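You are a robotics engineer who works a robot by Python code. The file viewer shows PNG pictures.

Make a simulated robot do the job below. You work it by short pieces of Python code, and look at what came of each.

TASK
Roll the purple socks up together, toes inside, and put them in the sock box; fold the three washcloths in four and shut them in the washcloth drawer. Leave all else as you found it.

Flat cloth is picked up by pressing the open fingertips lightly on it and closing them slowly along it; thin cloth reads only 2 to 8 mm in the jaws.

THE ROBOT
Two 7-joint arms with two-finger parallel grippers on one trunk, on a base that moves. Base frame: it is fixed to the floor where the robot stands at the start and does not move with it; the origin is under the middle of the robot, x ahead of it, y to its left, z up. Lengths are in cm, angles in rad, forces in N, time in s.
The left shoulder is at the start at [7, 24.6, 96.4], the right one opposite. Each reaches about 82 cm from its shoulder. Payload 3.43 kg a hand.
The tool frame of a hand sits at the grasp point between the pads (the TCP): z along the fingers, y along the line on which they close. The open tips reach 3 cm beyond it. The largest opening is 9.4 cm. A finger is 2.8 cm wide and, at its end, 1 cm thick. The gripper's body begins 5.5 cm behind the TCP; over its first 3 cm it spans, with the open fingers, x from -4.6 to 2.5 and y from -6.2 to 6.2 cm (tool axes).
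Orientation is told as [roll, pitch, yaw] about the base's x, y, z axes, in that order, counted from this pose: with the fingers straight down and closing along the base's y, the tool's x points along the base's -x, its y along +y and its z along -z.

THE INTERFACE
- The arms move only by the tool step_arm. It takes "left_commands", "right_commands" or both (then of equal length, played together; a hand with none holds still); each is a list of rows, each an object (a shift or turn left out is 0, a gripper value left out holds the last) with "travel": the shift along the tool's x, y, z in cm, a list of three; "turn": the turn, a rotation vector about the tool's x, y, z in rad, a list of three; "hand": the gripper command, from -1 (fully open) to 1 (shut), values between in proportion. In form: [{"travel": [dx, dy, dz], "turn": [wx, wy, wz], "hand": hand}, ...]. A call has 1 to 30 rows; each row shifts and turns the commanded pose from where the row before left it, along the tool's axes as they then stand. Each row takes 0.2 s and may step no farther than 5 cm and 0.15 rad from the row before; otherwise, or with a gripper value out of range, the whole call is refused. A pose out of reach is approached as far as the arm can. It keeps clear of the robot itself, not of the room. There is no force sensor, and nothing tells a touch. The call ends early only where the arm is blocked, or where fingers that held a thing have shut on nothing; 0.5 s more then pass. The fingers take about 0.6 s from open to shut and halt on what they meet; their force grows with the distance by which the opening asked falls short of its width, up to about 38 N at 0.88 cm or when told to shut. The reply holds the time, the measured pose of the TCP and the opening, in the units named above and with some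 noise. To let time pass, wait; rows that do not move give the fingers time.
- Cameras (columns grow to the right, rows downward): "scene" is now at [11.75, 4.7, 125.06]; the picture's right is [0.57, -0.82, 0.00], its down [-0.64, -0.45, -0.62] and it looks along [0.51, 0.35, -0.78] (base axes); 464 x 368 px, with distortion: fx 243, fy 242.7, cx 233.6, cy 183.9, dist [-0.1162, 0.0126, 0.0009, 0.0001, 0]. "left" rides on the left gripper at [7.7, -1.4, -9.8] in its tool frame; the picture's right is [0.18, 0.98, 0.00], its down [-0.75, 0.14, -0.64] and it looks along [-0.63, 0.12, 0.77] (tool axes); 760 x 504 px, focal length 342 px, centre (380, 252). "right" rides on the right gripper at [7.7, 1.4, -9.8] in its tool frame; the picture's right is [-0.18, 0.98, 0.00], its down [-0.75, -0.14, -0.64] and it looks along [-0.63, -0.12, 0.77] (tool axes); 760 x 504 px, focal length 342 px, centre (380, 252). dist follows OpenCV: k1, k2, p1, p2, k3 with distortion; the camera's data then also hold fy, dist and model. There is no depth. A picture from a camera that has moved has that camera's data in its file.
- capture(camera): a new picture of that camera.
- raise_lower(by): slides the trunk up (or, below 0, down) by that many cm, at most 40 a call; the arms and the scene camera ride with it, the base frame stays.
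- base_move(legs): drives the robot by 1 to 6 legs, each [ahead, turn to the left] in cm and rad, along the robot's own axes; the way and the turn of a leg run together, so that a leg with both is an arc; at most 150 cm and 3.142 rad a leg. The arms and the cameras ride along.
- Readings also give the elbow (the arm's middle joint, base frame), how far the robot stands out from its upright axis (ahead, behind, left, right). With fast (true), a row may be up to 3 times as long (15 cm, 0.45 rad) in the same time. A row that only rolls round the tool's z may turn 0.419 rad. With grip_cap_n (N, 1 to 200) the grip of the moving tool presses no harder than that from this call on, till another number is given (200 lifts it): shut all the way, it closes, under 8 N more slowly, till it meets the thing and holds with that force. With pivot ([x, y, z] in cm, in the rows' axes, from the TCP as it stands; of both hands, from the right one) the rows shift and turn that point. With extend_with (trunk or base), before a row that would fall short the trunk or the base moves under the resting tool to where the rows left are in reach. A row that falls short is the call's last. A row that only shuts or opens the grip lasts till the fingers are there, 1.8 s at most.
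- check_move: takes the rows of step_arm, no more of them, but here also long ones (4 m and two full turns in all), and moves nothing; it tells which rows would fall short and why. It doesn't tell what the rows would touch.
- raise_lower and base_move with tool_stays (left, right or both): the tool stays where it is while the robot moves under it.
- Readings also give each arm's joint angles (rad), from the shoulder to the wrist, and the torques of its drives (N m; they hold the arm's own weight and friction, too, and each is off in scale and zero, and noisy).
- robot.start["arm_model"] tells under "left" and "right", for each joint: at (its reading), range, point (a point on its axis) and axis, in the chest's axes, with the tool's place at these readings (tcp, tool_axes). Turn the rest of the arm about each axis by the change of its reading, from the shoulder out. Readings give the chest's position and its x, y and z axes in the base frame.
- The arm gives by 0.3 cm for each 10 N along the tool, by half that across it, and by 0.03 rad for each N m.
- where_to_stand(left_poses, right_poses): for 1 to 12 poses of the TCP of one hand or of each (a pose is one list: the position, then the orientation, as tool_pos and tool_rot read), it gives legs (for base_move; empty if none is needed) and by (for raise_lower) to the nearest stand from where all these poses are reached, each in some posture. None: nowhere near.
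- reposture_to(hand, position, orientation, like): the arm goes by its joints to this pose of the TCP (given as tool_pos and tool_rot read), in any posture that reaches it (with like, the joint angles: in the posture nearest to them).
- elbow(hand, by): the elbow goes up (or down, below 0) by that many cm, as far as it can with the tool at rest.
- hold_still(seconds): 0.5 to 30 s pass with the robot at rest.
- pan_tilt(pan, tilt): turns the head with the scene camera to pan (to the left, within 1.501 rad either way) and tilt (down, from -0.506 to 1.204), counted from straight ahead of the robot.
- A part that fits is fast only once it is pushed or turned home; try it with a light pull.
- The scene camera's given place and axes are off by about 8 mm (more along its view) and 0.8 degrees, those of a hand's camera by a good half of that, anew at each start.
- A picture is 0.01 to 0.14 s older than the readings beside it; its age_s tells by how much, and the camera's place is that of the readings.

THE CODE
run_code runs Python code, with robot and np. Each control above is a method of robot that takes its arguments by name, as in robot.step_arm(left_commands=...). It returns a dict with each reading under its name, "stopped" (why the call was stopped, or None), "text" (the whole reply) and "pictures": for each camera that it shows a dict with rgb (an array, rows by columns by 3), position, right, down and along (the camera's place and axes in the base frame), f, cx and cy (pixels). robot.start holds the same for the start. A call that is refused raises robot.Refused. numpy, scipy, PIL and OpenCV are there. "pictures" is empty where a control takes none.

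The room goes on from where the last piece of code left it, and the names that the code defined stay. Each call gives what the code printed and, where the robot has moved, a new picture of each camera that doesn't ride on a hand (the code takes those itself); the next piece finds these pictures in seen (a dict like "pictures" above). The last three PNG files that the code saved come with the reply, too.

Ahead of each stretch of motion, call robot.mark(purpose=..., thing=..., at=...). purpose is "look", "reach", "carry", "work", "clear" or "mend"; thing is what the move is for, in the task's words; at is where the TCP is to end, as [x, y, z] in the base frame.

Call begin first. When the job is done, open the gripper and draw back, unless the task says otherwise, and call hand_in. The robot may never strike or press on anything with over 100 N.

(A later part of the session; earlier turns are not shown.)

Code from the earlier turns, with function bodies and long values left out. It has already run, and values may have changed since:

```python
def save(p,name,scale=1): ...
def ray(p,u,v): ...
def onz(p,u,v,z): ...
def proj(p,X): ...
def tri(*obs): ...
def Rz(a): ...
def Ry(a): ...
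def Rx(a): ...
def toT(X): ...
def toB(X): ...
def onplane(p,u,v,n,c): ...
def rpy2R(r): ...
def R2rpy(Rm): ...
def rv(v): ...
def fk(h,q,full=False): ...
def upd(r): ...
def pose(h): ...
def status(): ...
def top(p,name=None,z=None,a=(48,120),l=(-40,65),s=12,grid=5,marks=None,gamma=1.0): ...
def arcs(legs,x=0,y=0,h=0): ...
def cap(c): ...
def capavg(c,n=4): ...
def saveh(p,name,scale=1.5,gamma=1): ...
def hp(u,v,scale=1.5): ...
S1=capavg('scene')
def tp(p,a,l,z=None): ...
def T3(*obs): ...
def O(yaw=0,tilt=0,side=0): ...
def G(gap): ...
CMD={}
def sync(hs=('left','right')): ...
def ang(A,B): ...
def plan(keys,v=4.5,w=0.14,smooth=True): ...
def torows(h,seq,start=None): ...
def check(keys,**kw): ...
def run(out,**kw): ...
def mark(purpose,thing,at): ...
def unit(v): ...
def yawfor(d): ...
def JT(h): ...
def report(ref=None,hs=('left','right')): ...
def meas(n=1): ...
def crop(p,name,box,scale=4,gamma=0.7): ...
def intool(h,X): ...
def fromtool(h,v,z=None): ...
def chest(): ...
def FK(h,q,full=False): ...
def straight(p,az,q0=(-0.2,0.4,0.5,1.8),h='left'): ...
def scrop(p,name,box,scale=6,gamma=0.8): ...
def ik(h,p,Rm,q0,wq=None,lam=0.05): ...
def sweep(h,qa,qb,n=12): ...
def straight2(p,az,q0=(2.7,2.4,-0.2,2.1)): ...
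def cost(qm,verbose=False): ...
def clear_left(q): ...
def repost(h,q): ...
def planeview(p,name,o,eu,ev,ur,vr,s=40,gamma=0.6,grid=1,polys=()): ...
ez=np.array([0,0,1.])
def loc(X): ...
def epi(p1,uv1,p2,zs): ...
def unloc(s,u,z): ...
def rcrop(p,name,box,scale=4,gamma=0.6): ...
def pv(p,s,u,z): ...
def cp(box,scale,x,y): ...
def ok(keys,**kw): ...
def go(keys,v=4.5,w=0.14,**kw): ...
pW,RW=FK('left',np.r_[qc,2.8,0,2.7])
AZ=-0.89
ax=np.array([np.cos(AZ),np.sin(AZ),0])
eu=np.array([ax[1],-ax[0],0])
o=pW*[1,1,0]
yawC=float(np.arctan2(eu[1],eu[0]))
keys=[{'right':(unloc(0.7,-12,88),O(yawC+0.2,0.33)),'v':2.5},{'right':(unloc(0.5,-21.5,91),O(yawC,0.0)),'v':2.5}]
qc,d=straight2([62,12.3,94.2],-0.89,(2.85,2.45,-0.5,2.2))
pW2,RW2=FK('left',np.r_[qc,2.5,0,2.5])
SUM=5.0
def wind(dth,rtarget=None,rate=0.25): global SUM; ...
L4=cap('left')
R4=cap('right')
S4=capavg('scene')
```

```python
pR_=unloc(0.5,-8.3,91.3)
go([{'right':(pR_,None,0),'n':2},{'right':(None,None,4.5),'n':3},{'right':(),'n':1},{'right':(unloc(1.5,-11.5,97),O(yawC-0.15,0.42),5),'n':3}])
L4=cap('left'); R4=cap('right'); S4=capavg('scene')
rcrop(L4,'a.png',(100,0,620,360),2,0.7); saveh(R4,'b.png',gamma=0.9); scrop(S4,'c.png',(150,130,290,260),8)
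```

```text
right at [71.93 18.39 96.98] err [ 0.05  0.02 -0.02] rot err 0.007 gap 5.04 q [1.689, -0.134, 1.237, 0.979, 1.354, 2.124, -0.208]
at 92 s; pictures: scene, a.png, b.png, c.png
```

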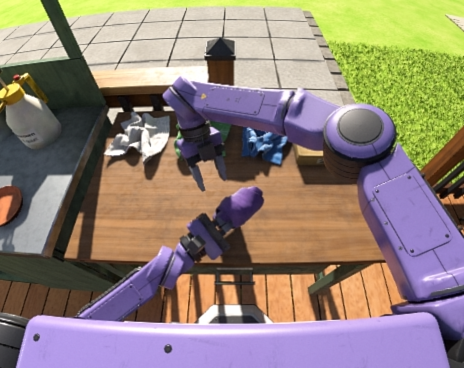

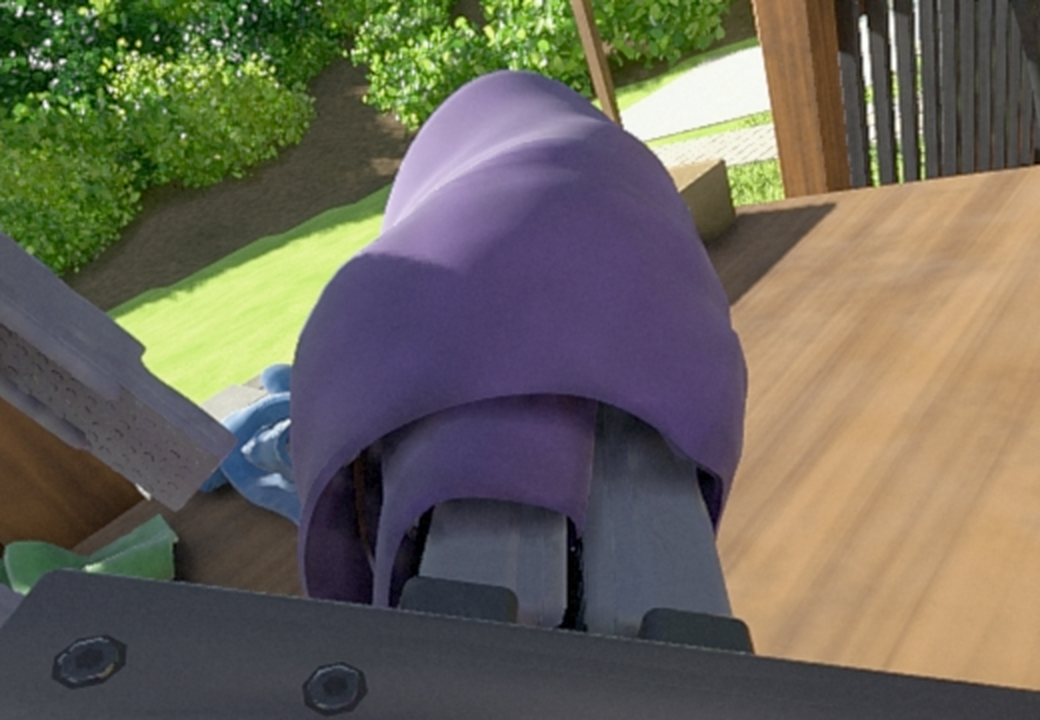

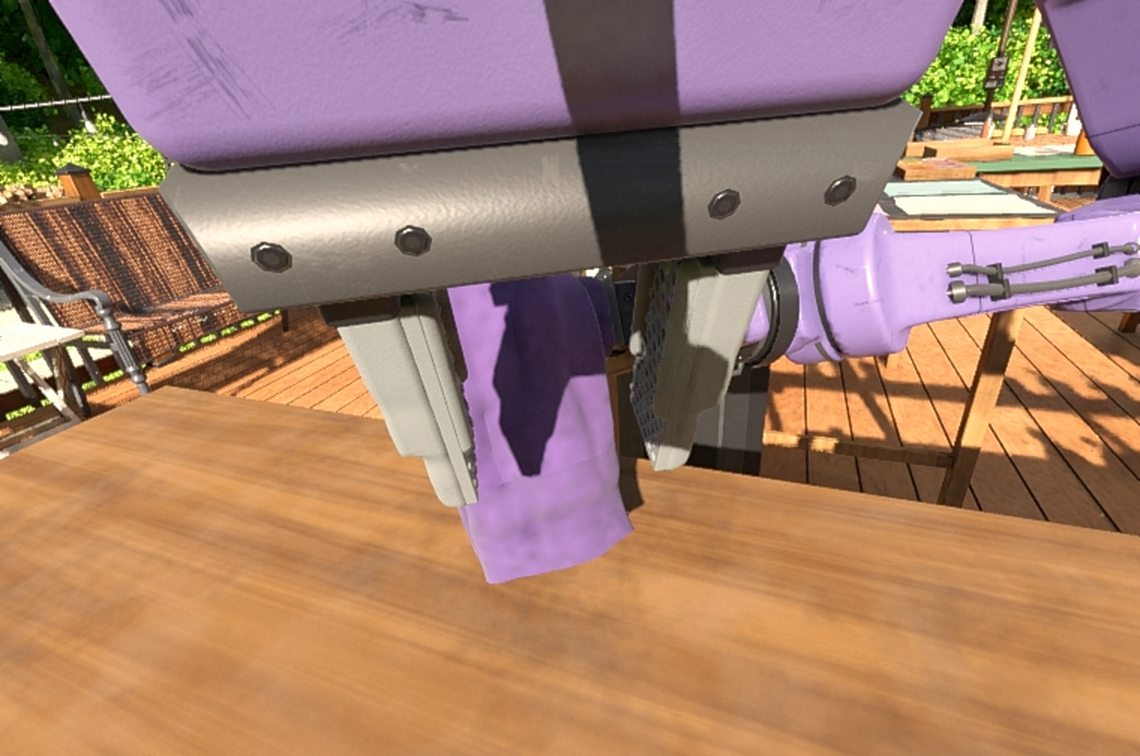

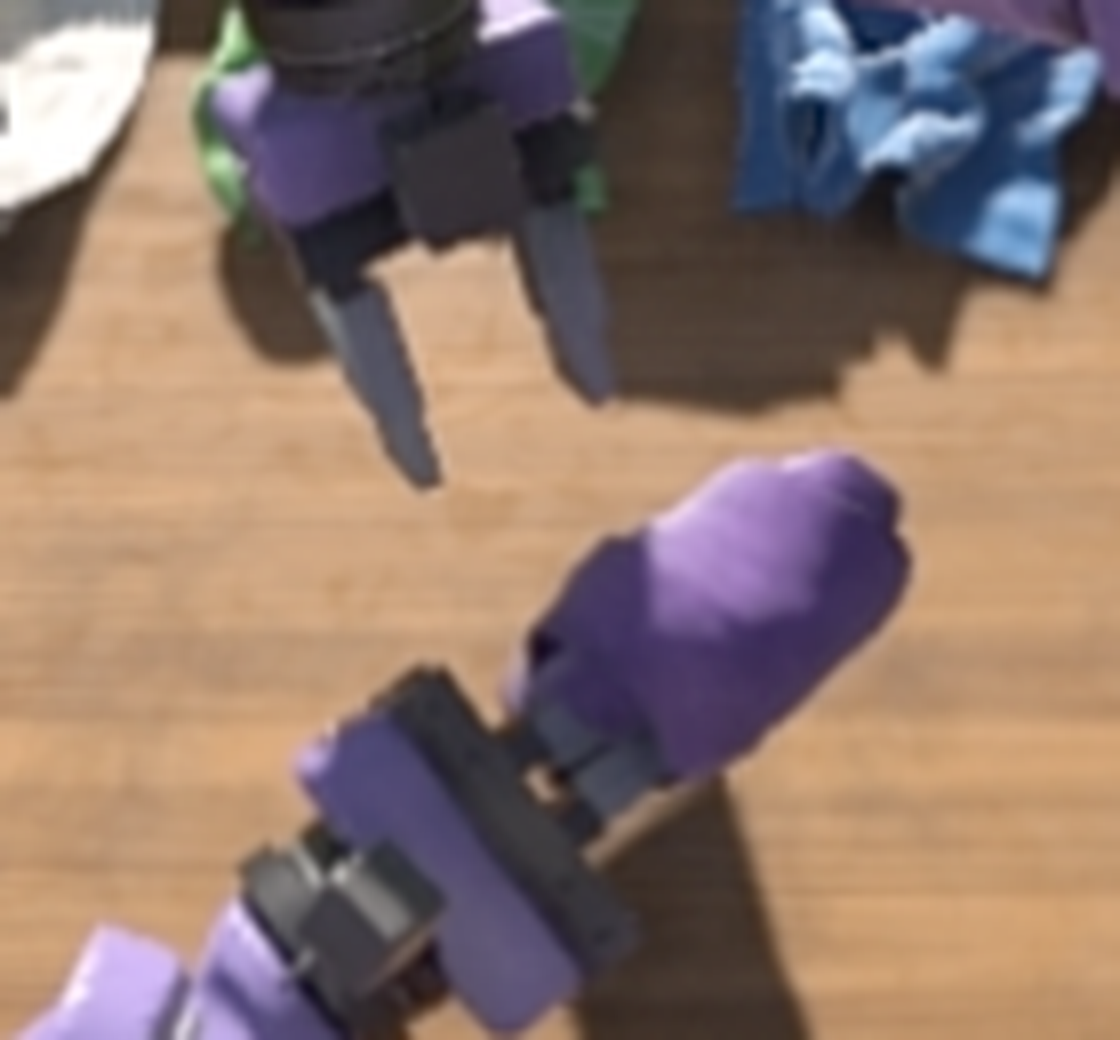

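```python
yawT=AZ-np.pi
kr=plan([{'right':(unloc(11,-8,99),O(yawC-0.85,0.38),8),'n':5},{'right':(unloc(13,-0.5,98.5),O(yawT,0.33),9.4),'n':6}])['right']
n=len(kr); p,Rm=CMD['left']; dth=2.4
out={'left':[(p,Rm@Rz(dth*(i+1)/n),0) for i in range(n)],'right':kr}
if ok(out): run(out); SUM-=dth
L4=cap('left'); R4=cap('right'); S4=capavg('scene')
rcrop(L4,'a.png',(100,0,620,360),2,0.7); saveh(R4,'b.png',gamma=0.8); scrop(S4,'c.png',(170,130,310,260),8)
```

```text
left at [62.06 12.39 94.17] err [ 0.06  0.09 -0.03] rot err 0.006 gap 0.69 q [2.892, 2.536, -0.696, 2.236, -1.36, -0.019, -1.288]
right at [70.64  2.57 98.4 ] err [ 0.07  0.06 -0.1 ] rot err 0.009 gap 9.41 q [1.511, 0.766, 1.585, 1.803, 1.309, 1.724, 1.374]
at 97 s; pictures: scene, a.png, b.png, c.png
```

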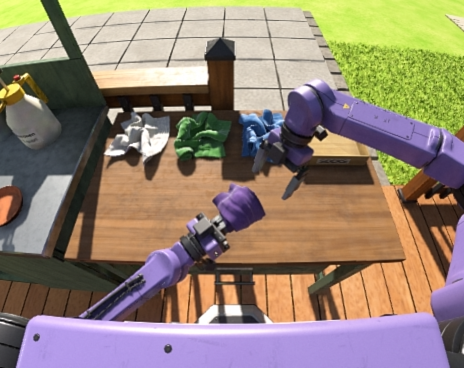

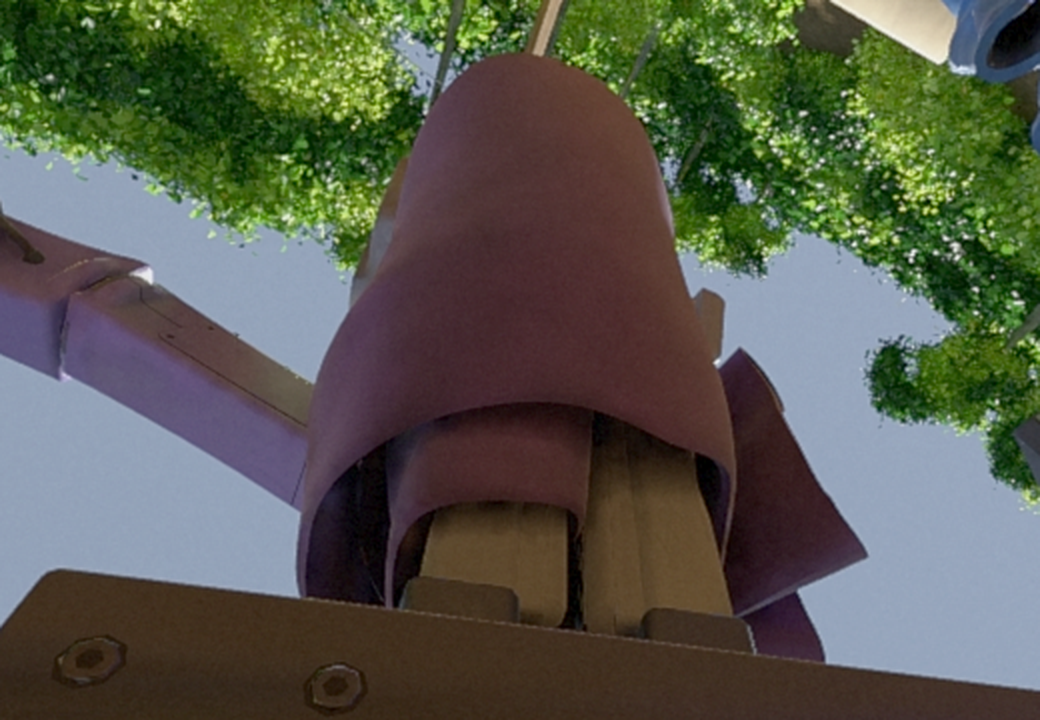

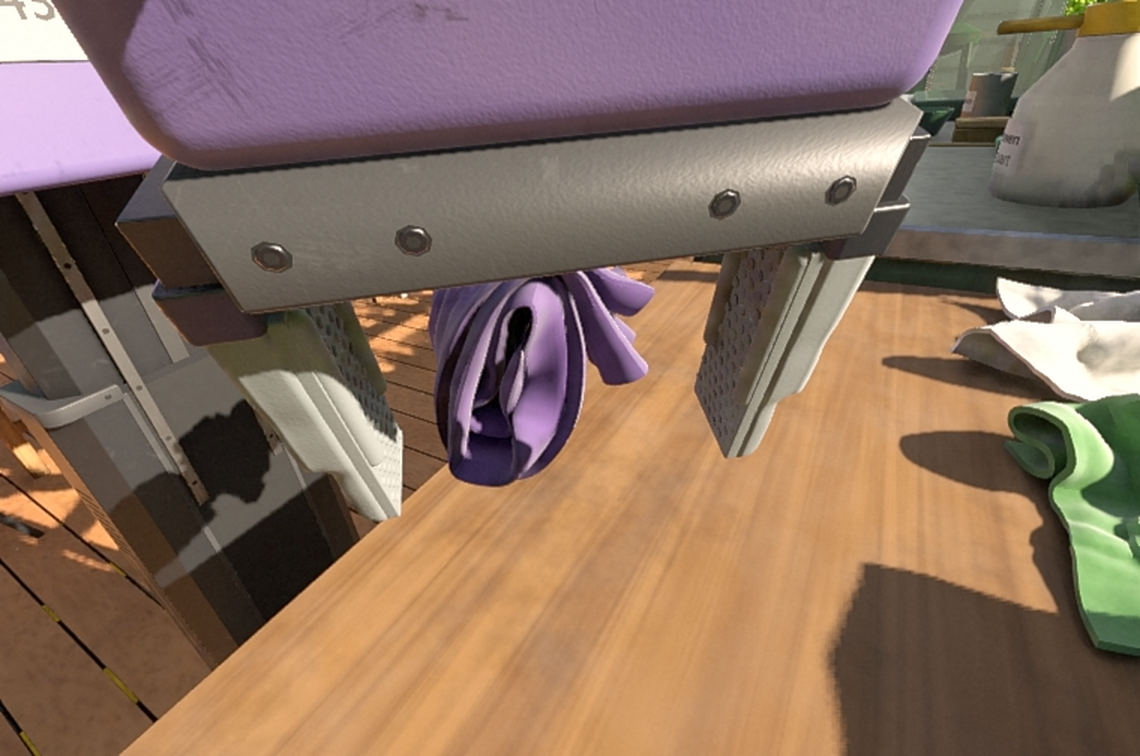

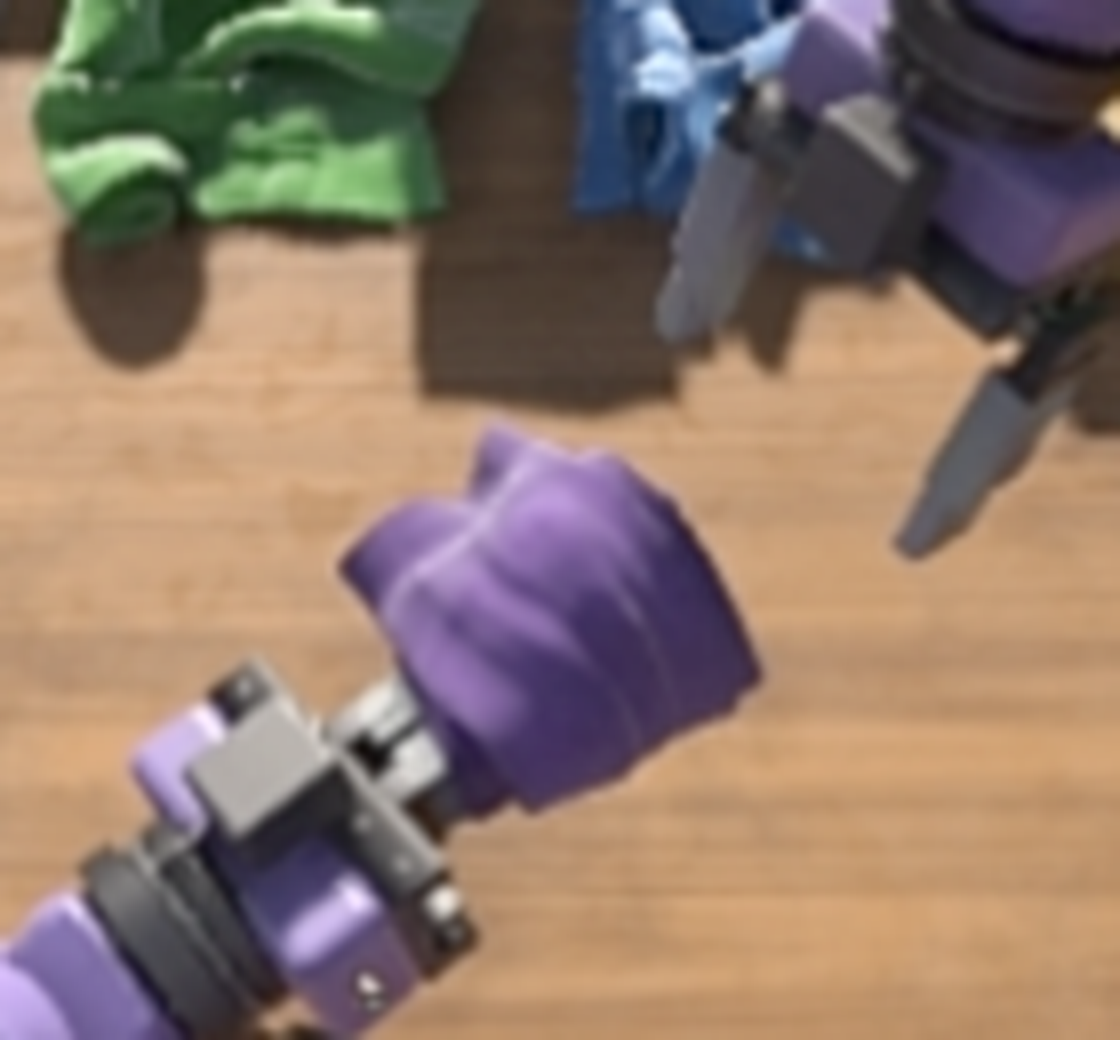

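```python
planeview(R4,'a.png',o+6*ax,eu,ez,(-9,9),(86,102),s=55,gamma=0.8)
crop(R4,'b.png',(400,250,700,520),5,0.7)
# scene top view in the mandrel frame at roll height
planeview(S4,'c.png',o+95*ez,eu,ax,(-10,10),(-8,14),s=45,gamma=0.8)
for nm,r_,s_ in [('s1 cuff far corner',(645,375),(170+497/8,130+428/8))]:
    X,e=T3((R4,*hp(*r_)),(S4,*s_)); print(nm,loc(X),e)
```

```text
s1 cuff far corner [ 4.78 -6.23 93.98] [1.42, 1.42]
at 97 s; pictures: a.png, b.png, c.png
```

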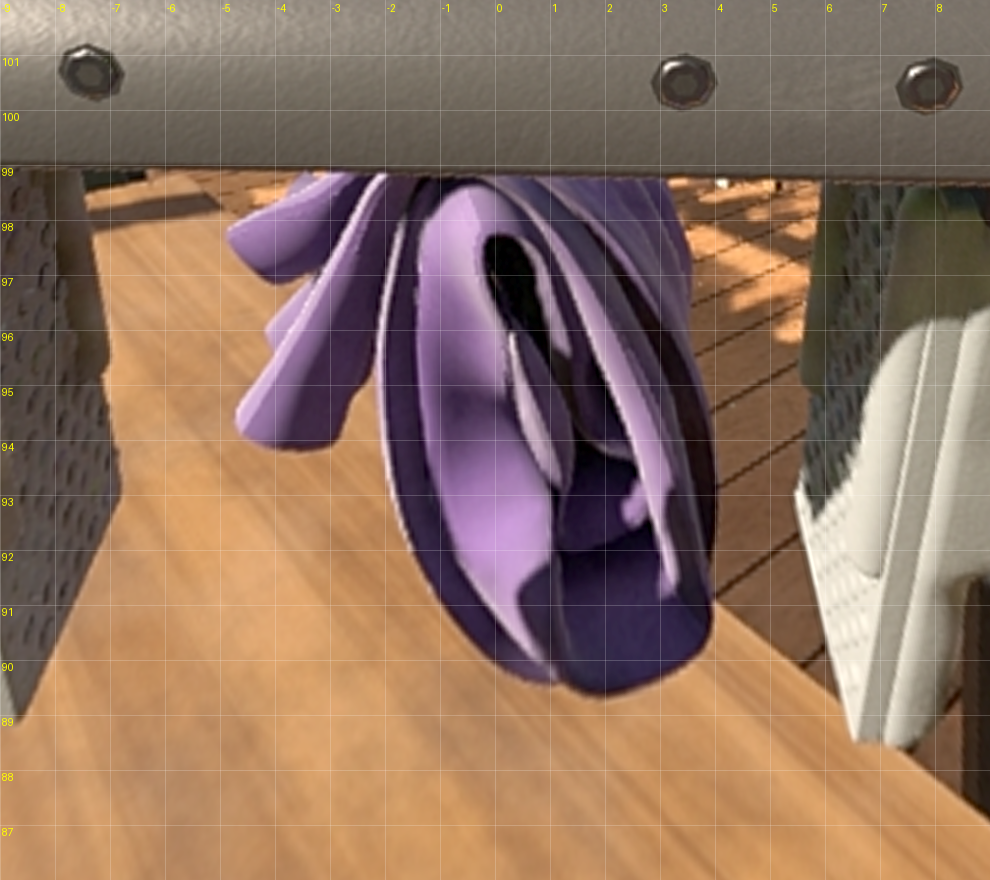

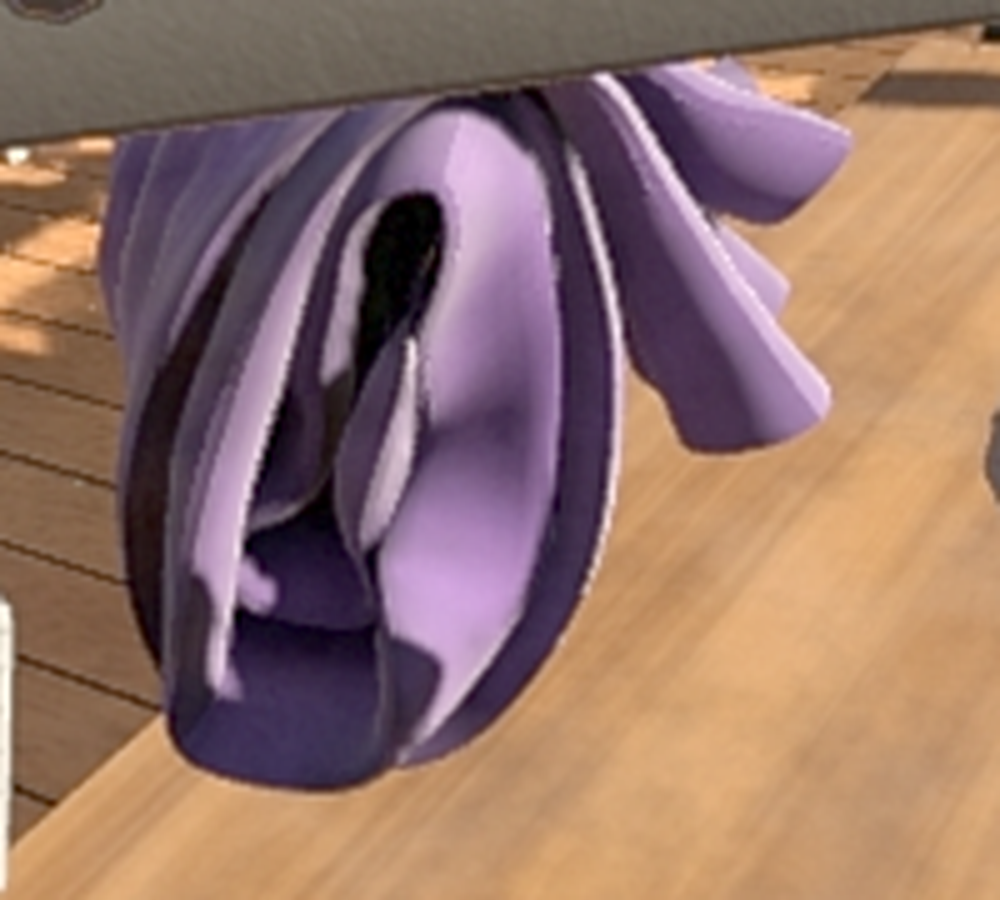

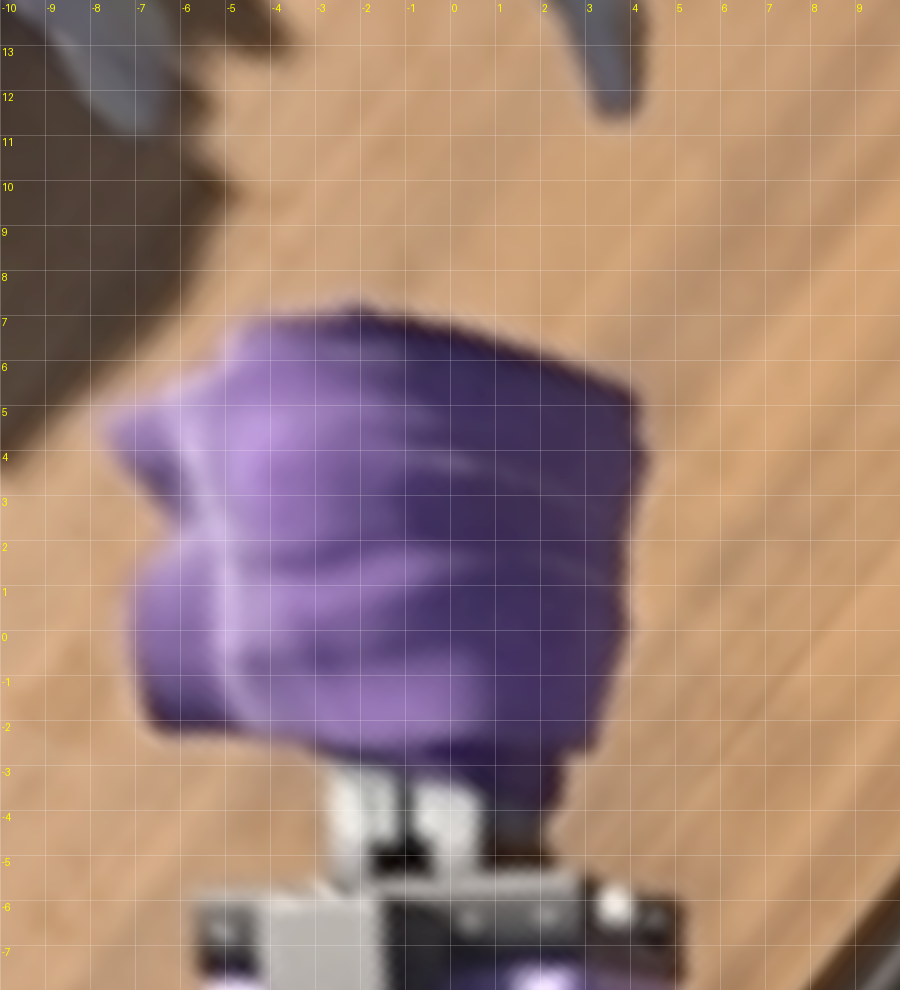

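```python
OT=O(yawT,0)
mark('reach','sock roll',unloc(4.7,0.1,94.0))
keys=[{'right':(unloc(8.5,0,102.5),O(yawT,0.15),9.4),'n':2},{'right':(unloc(4.9,0.1,101.5),OT,9.4),'n':2},{'right':(unloc(4.7,0.1,94.0),OT,9.4),'n':4}]
go(keys)
L4=cap('left'); R4=cap('right'); S4=capavg('scene')
rcrop(L4,'a.png',(100,0,620,360),2,0.7); saveh(R4,'b.png',gamma=0.8); scrop(S4,'c.png',(170,130,310,260),8)
```

```text
right at [64.94  8.61 93.92] err [ 0.06  0.02 -0.08] rot err 0.005 gap 9.41 q [1.562, 0.534, 1.421, 1.99, 0.974, 1.723, 1.824]
at 100 s; pictures: scene, a.png, b.png, c.png
```

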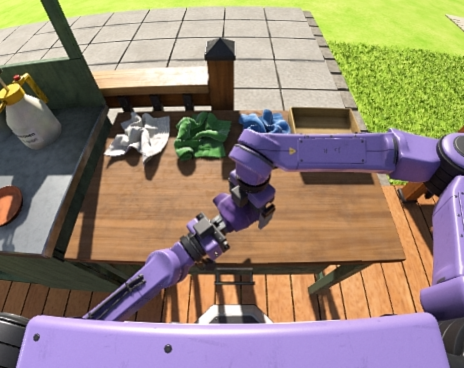

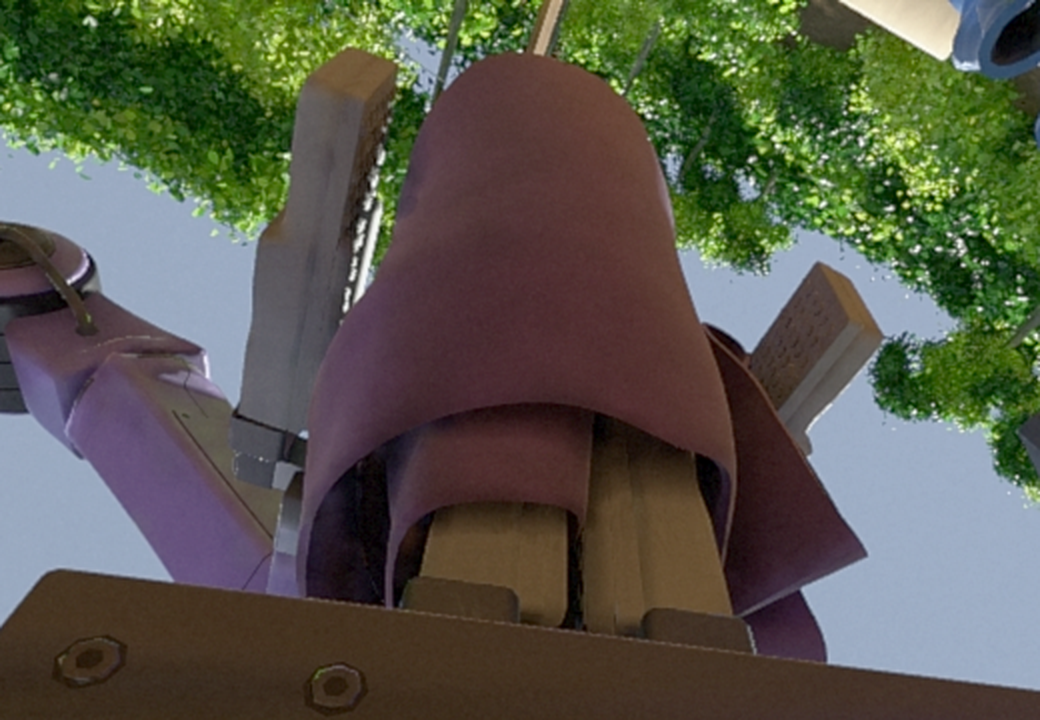

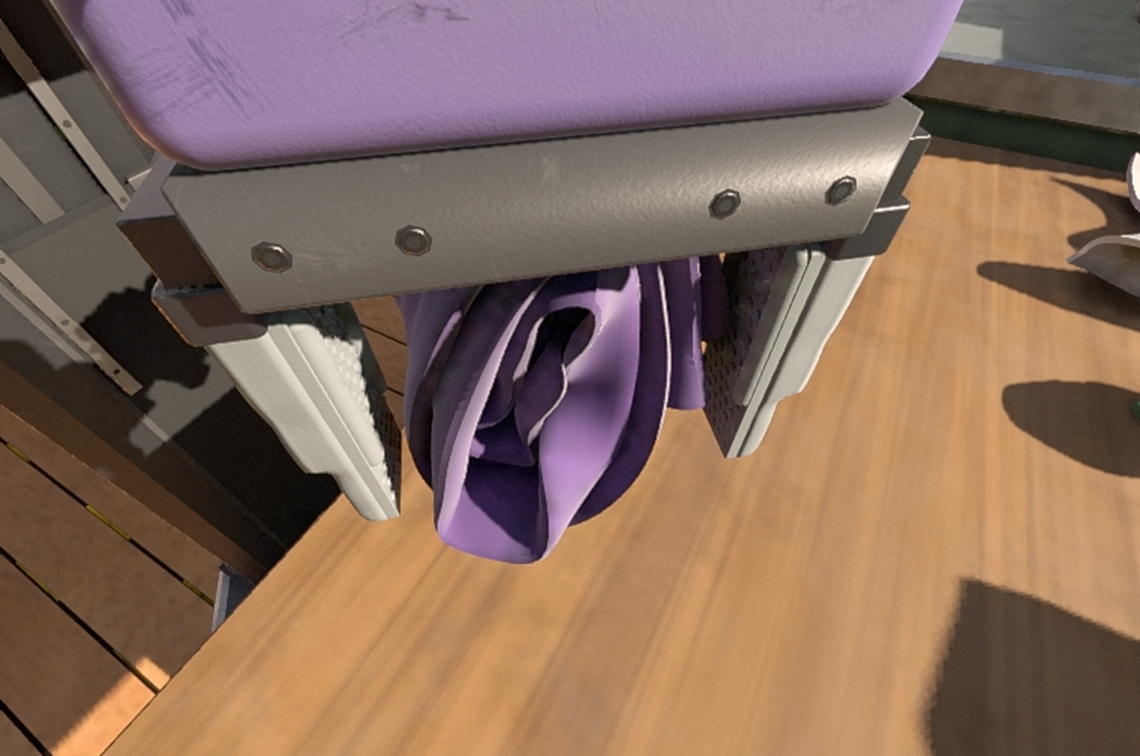

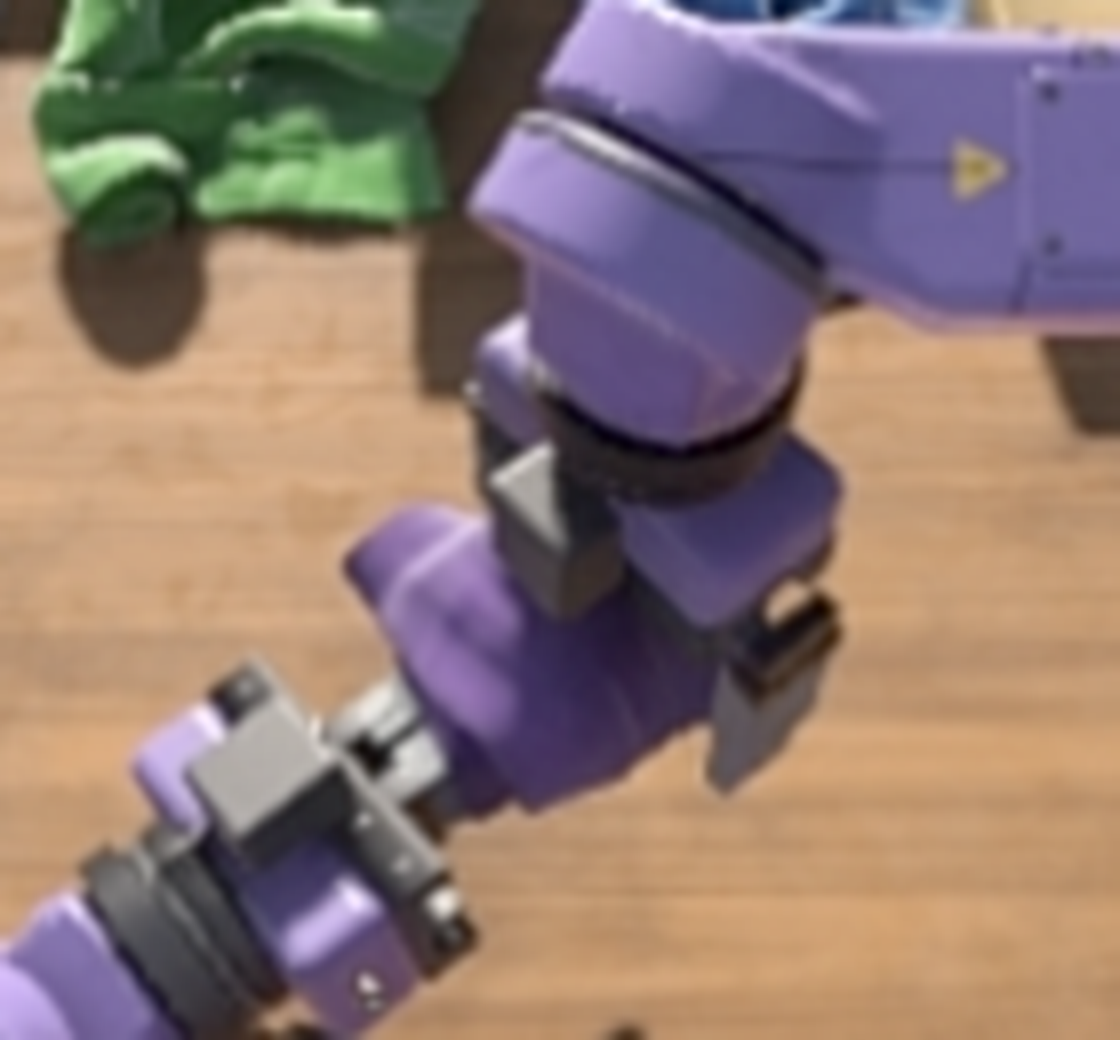

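```python
go([{'right':(unloc(4.55,0.3,94.3),None,0),'n':8},{'right':(),'n':1}])
L4=cap('left'); R4=cap('right'); S4=capavg('scene')
rcrop(L4,'a.png',(100,0,620,360),2,0.7); saveh(R4,'b.png',gamma=0.8); scrop(S4,'c.png',(170,130,310,260),8)
```

```text
right at [64.95  8.28 94.22] err [ 0.32 -0.29 -0.08] rot err 0.007 gap 1.77 q [1.567, 0.545, 1.424, 1.997, 0.977, 1.73, 1.826]
at 108 s; pictures: scene, a.png, b.png, c.png
```

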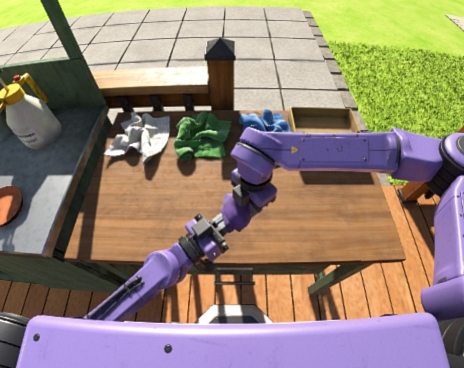

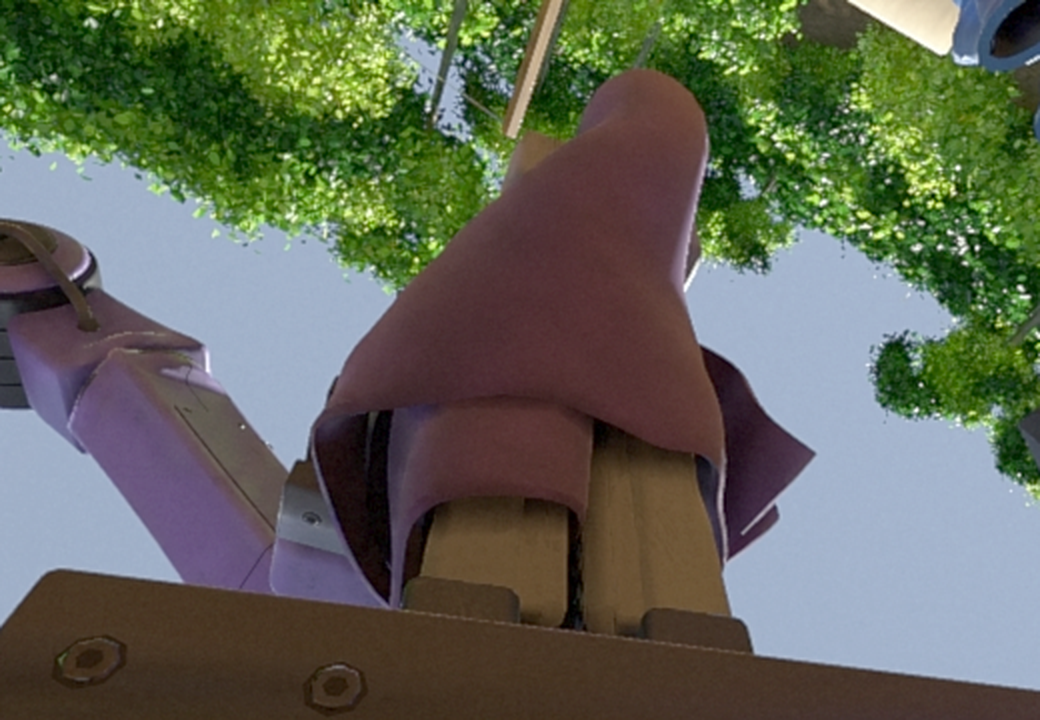

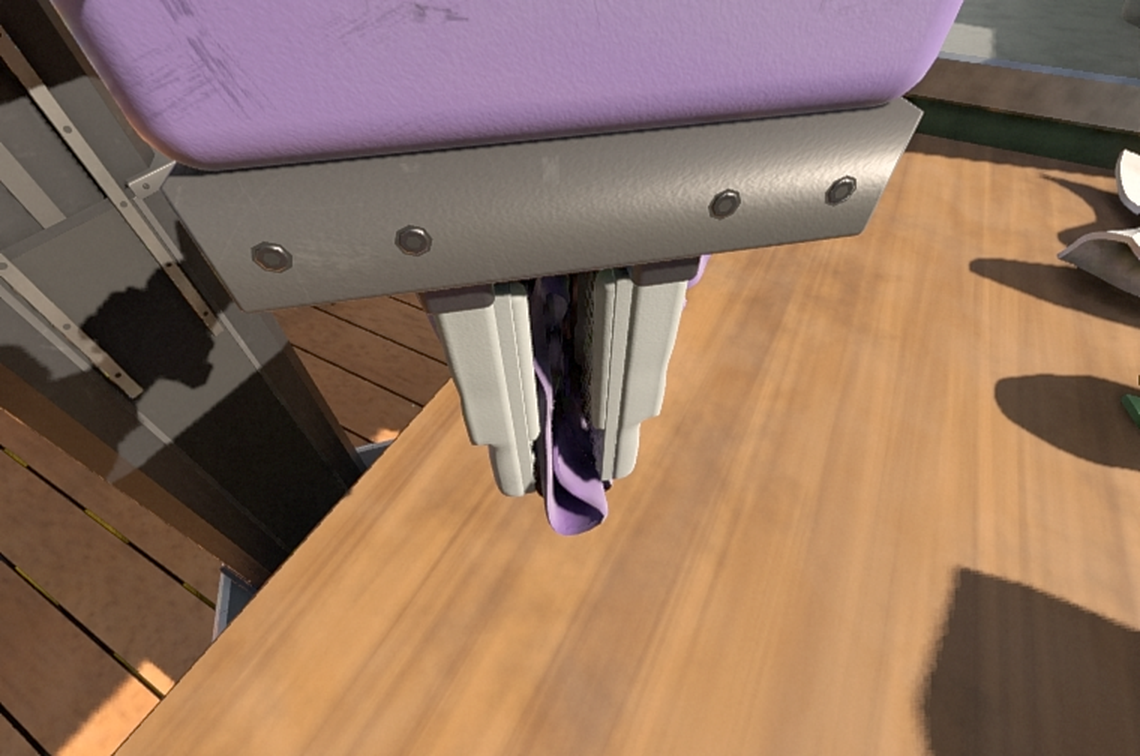

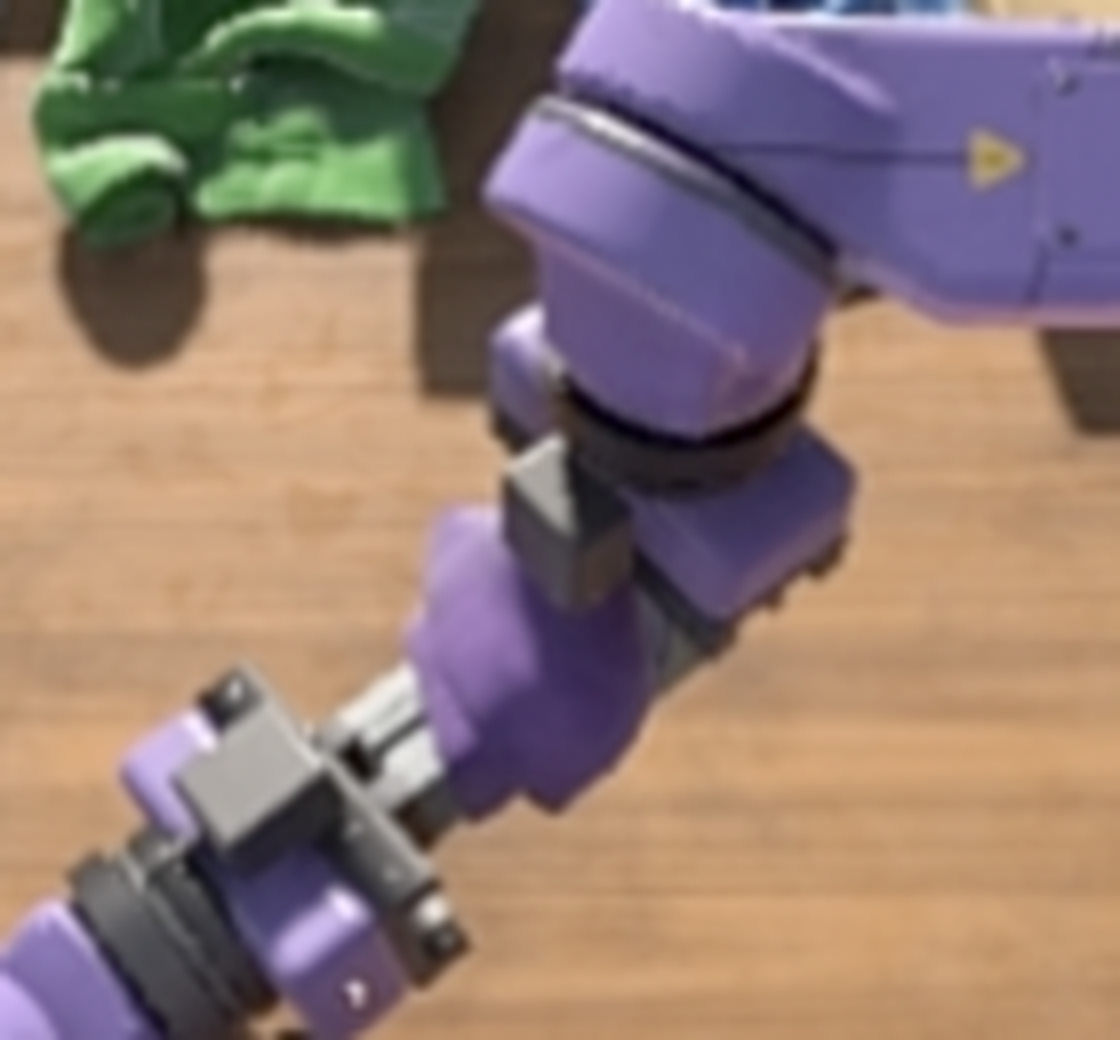

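```python
mark('work','sock roll',unloc(12.5,0.3,94.3))
p,Rm=CMD['left']
keys=[{'right':(unloc(5.3,0.3,94.3),),'left':(None,Rm@Rz(-0.25),1.35),'n':2},{'left':(None,Rm@Rz(-0.35),1.35),'n':2},
      {'right':(unloc(8.3,0.3,94.3),),'n':4}]
go(keys)
L4=cap('left'); R4=cap('right'); S4=capavg('scene')
rcrop(L4,'a.png',(100,0,620,360),2,0.7); saveh(R4,'b.png',gamma=0.8); scrop(S4,'c.png',(170,130,310,260),8)
```

```text
left at [62.02 12.31 94.19] err [ 0.02  0.01 -0.01] rot err 0.003 gap 1.38 q [2.897, 2.532, -0.703, 2.234, -1.206, -0.016, -1.094]
right at [66.96  5.67 94.23] err [-0.03  0.01 -0.07] rot err 0.002 gap 1.54 q [1.581, 0.618, 1.412, 1.979, 0.997, 1.712, 1.735]
at 111 s; pictures: scene, a.png, b.png, c.png
```

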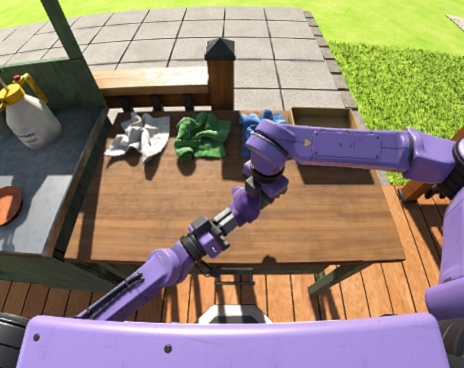

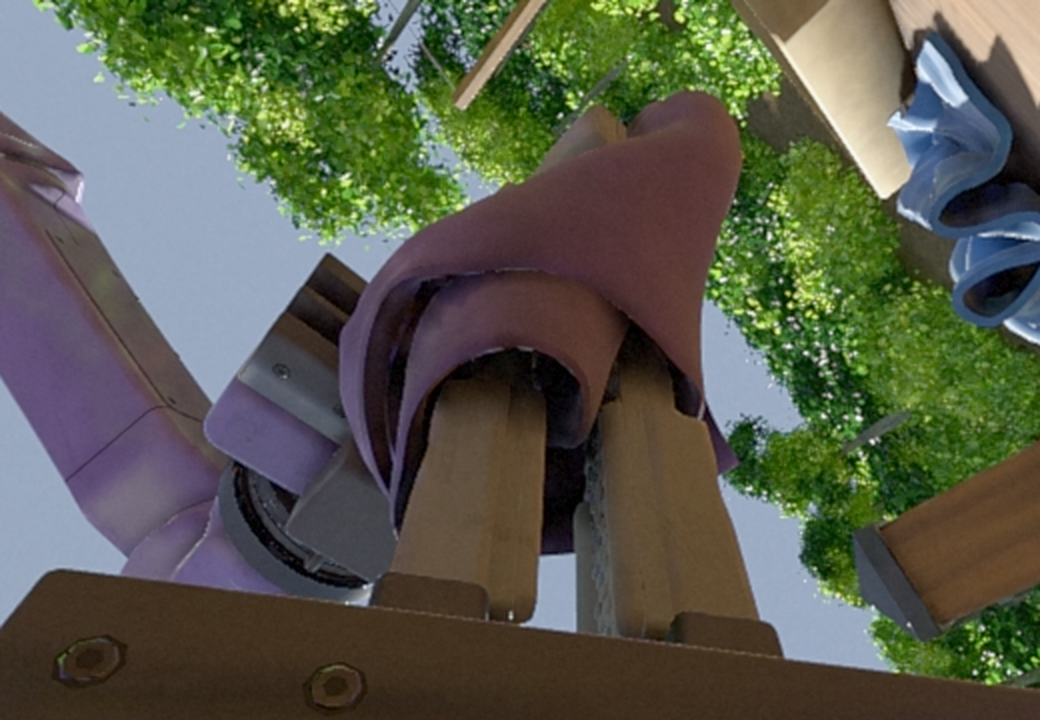

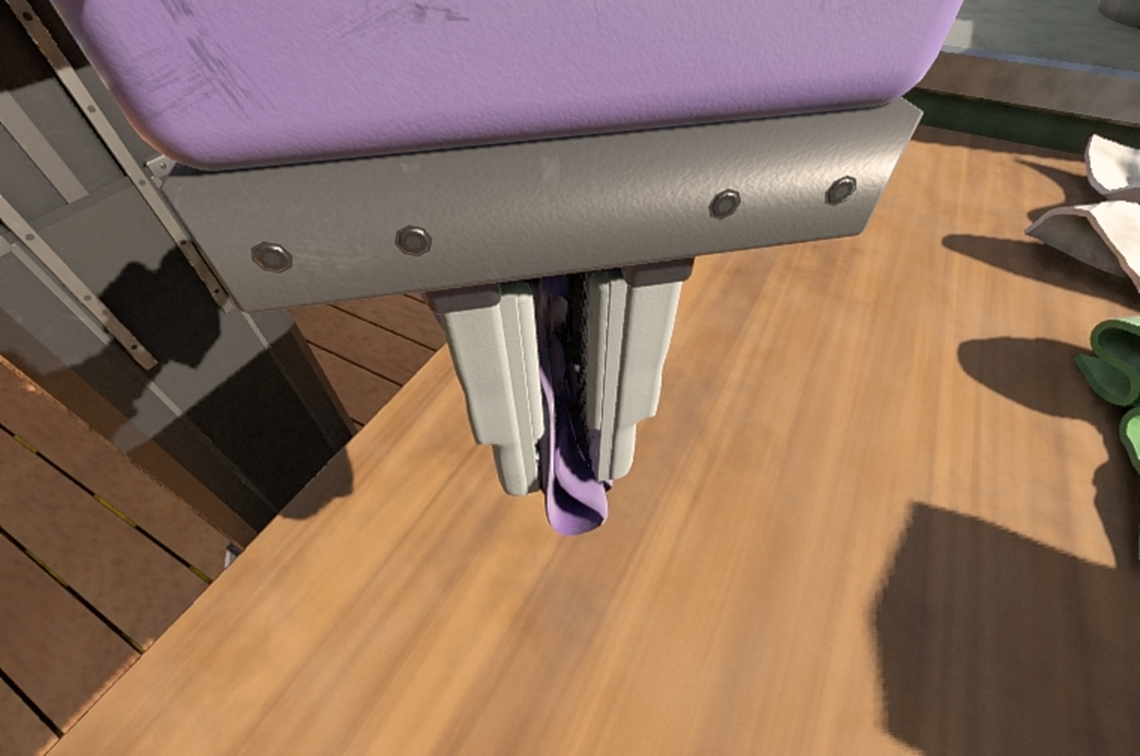

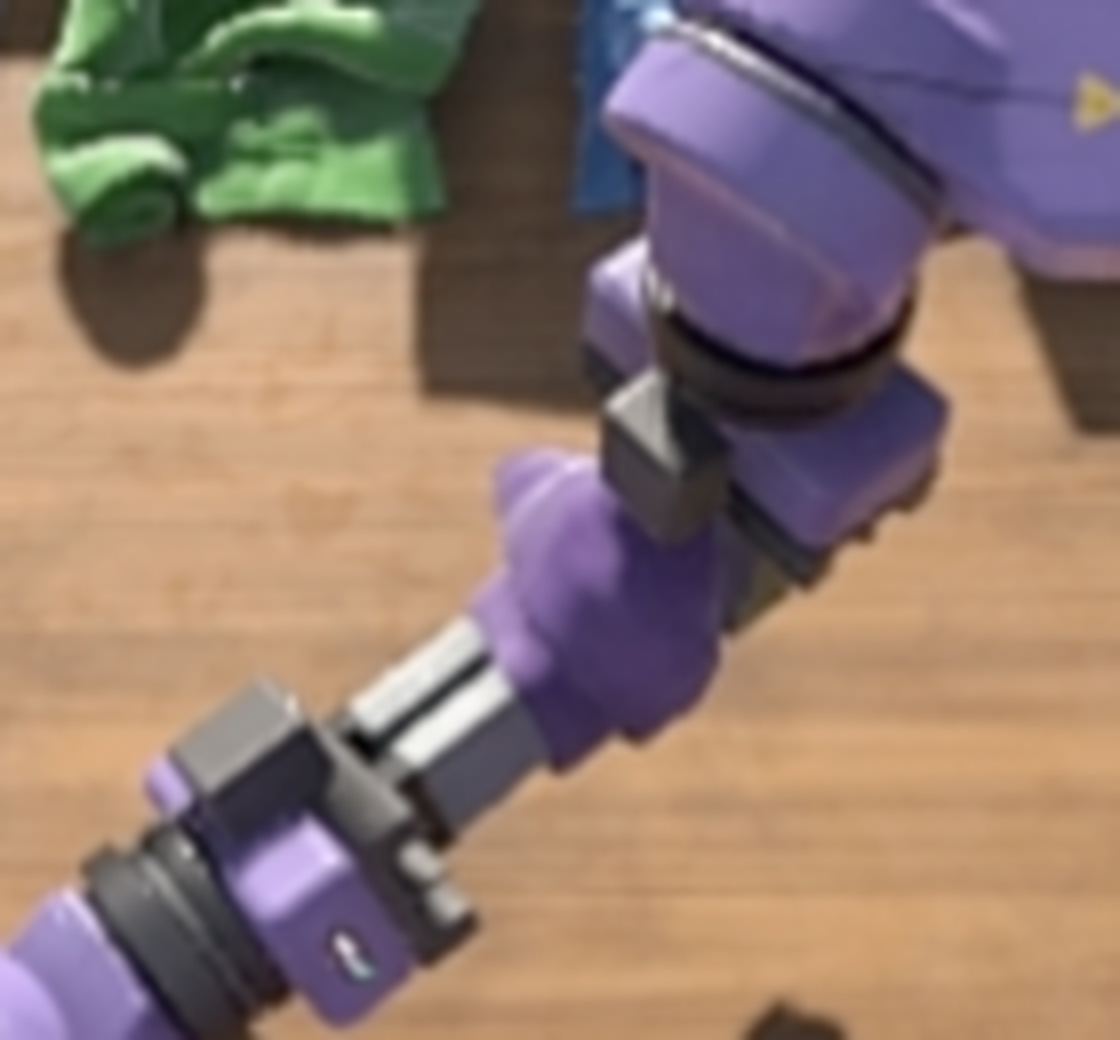

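```python
go([{'right':(unloc(14,0.3,94.5),),'n':4}])
L4=cap('left'); S4=capavg('scene')
rcrop(L4,'a.png',(200,0,520,260),4,0.55)
planeview(L4,'b.png',o+7*ax,eu,ez,(-8,8),(86,102),s=55,gamma=0.55)
scrop(S1,'c.png',(280,100,380,175),12)
for nm,s0,s1 in [('front left top',(130+943/5,20+328/5),None)]: pass
```

```text
right at [70.56  1.3  94.43] err [-0.02  0.07 -0.07] rot err 0.002 gap 1.54 q [1.606, 0.712, 1.393, 1.911, 1.028, 1.696, 1.578]
at 117 s; pictures: scene, a.png, b.png, c.png
```

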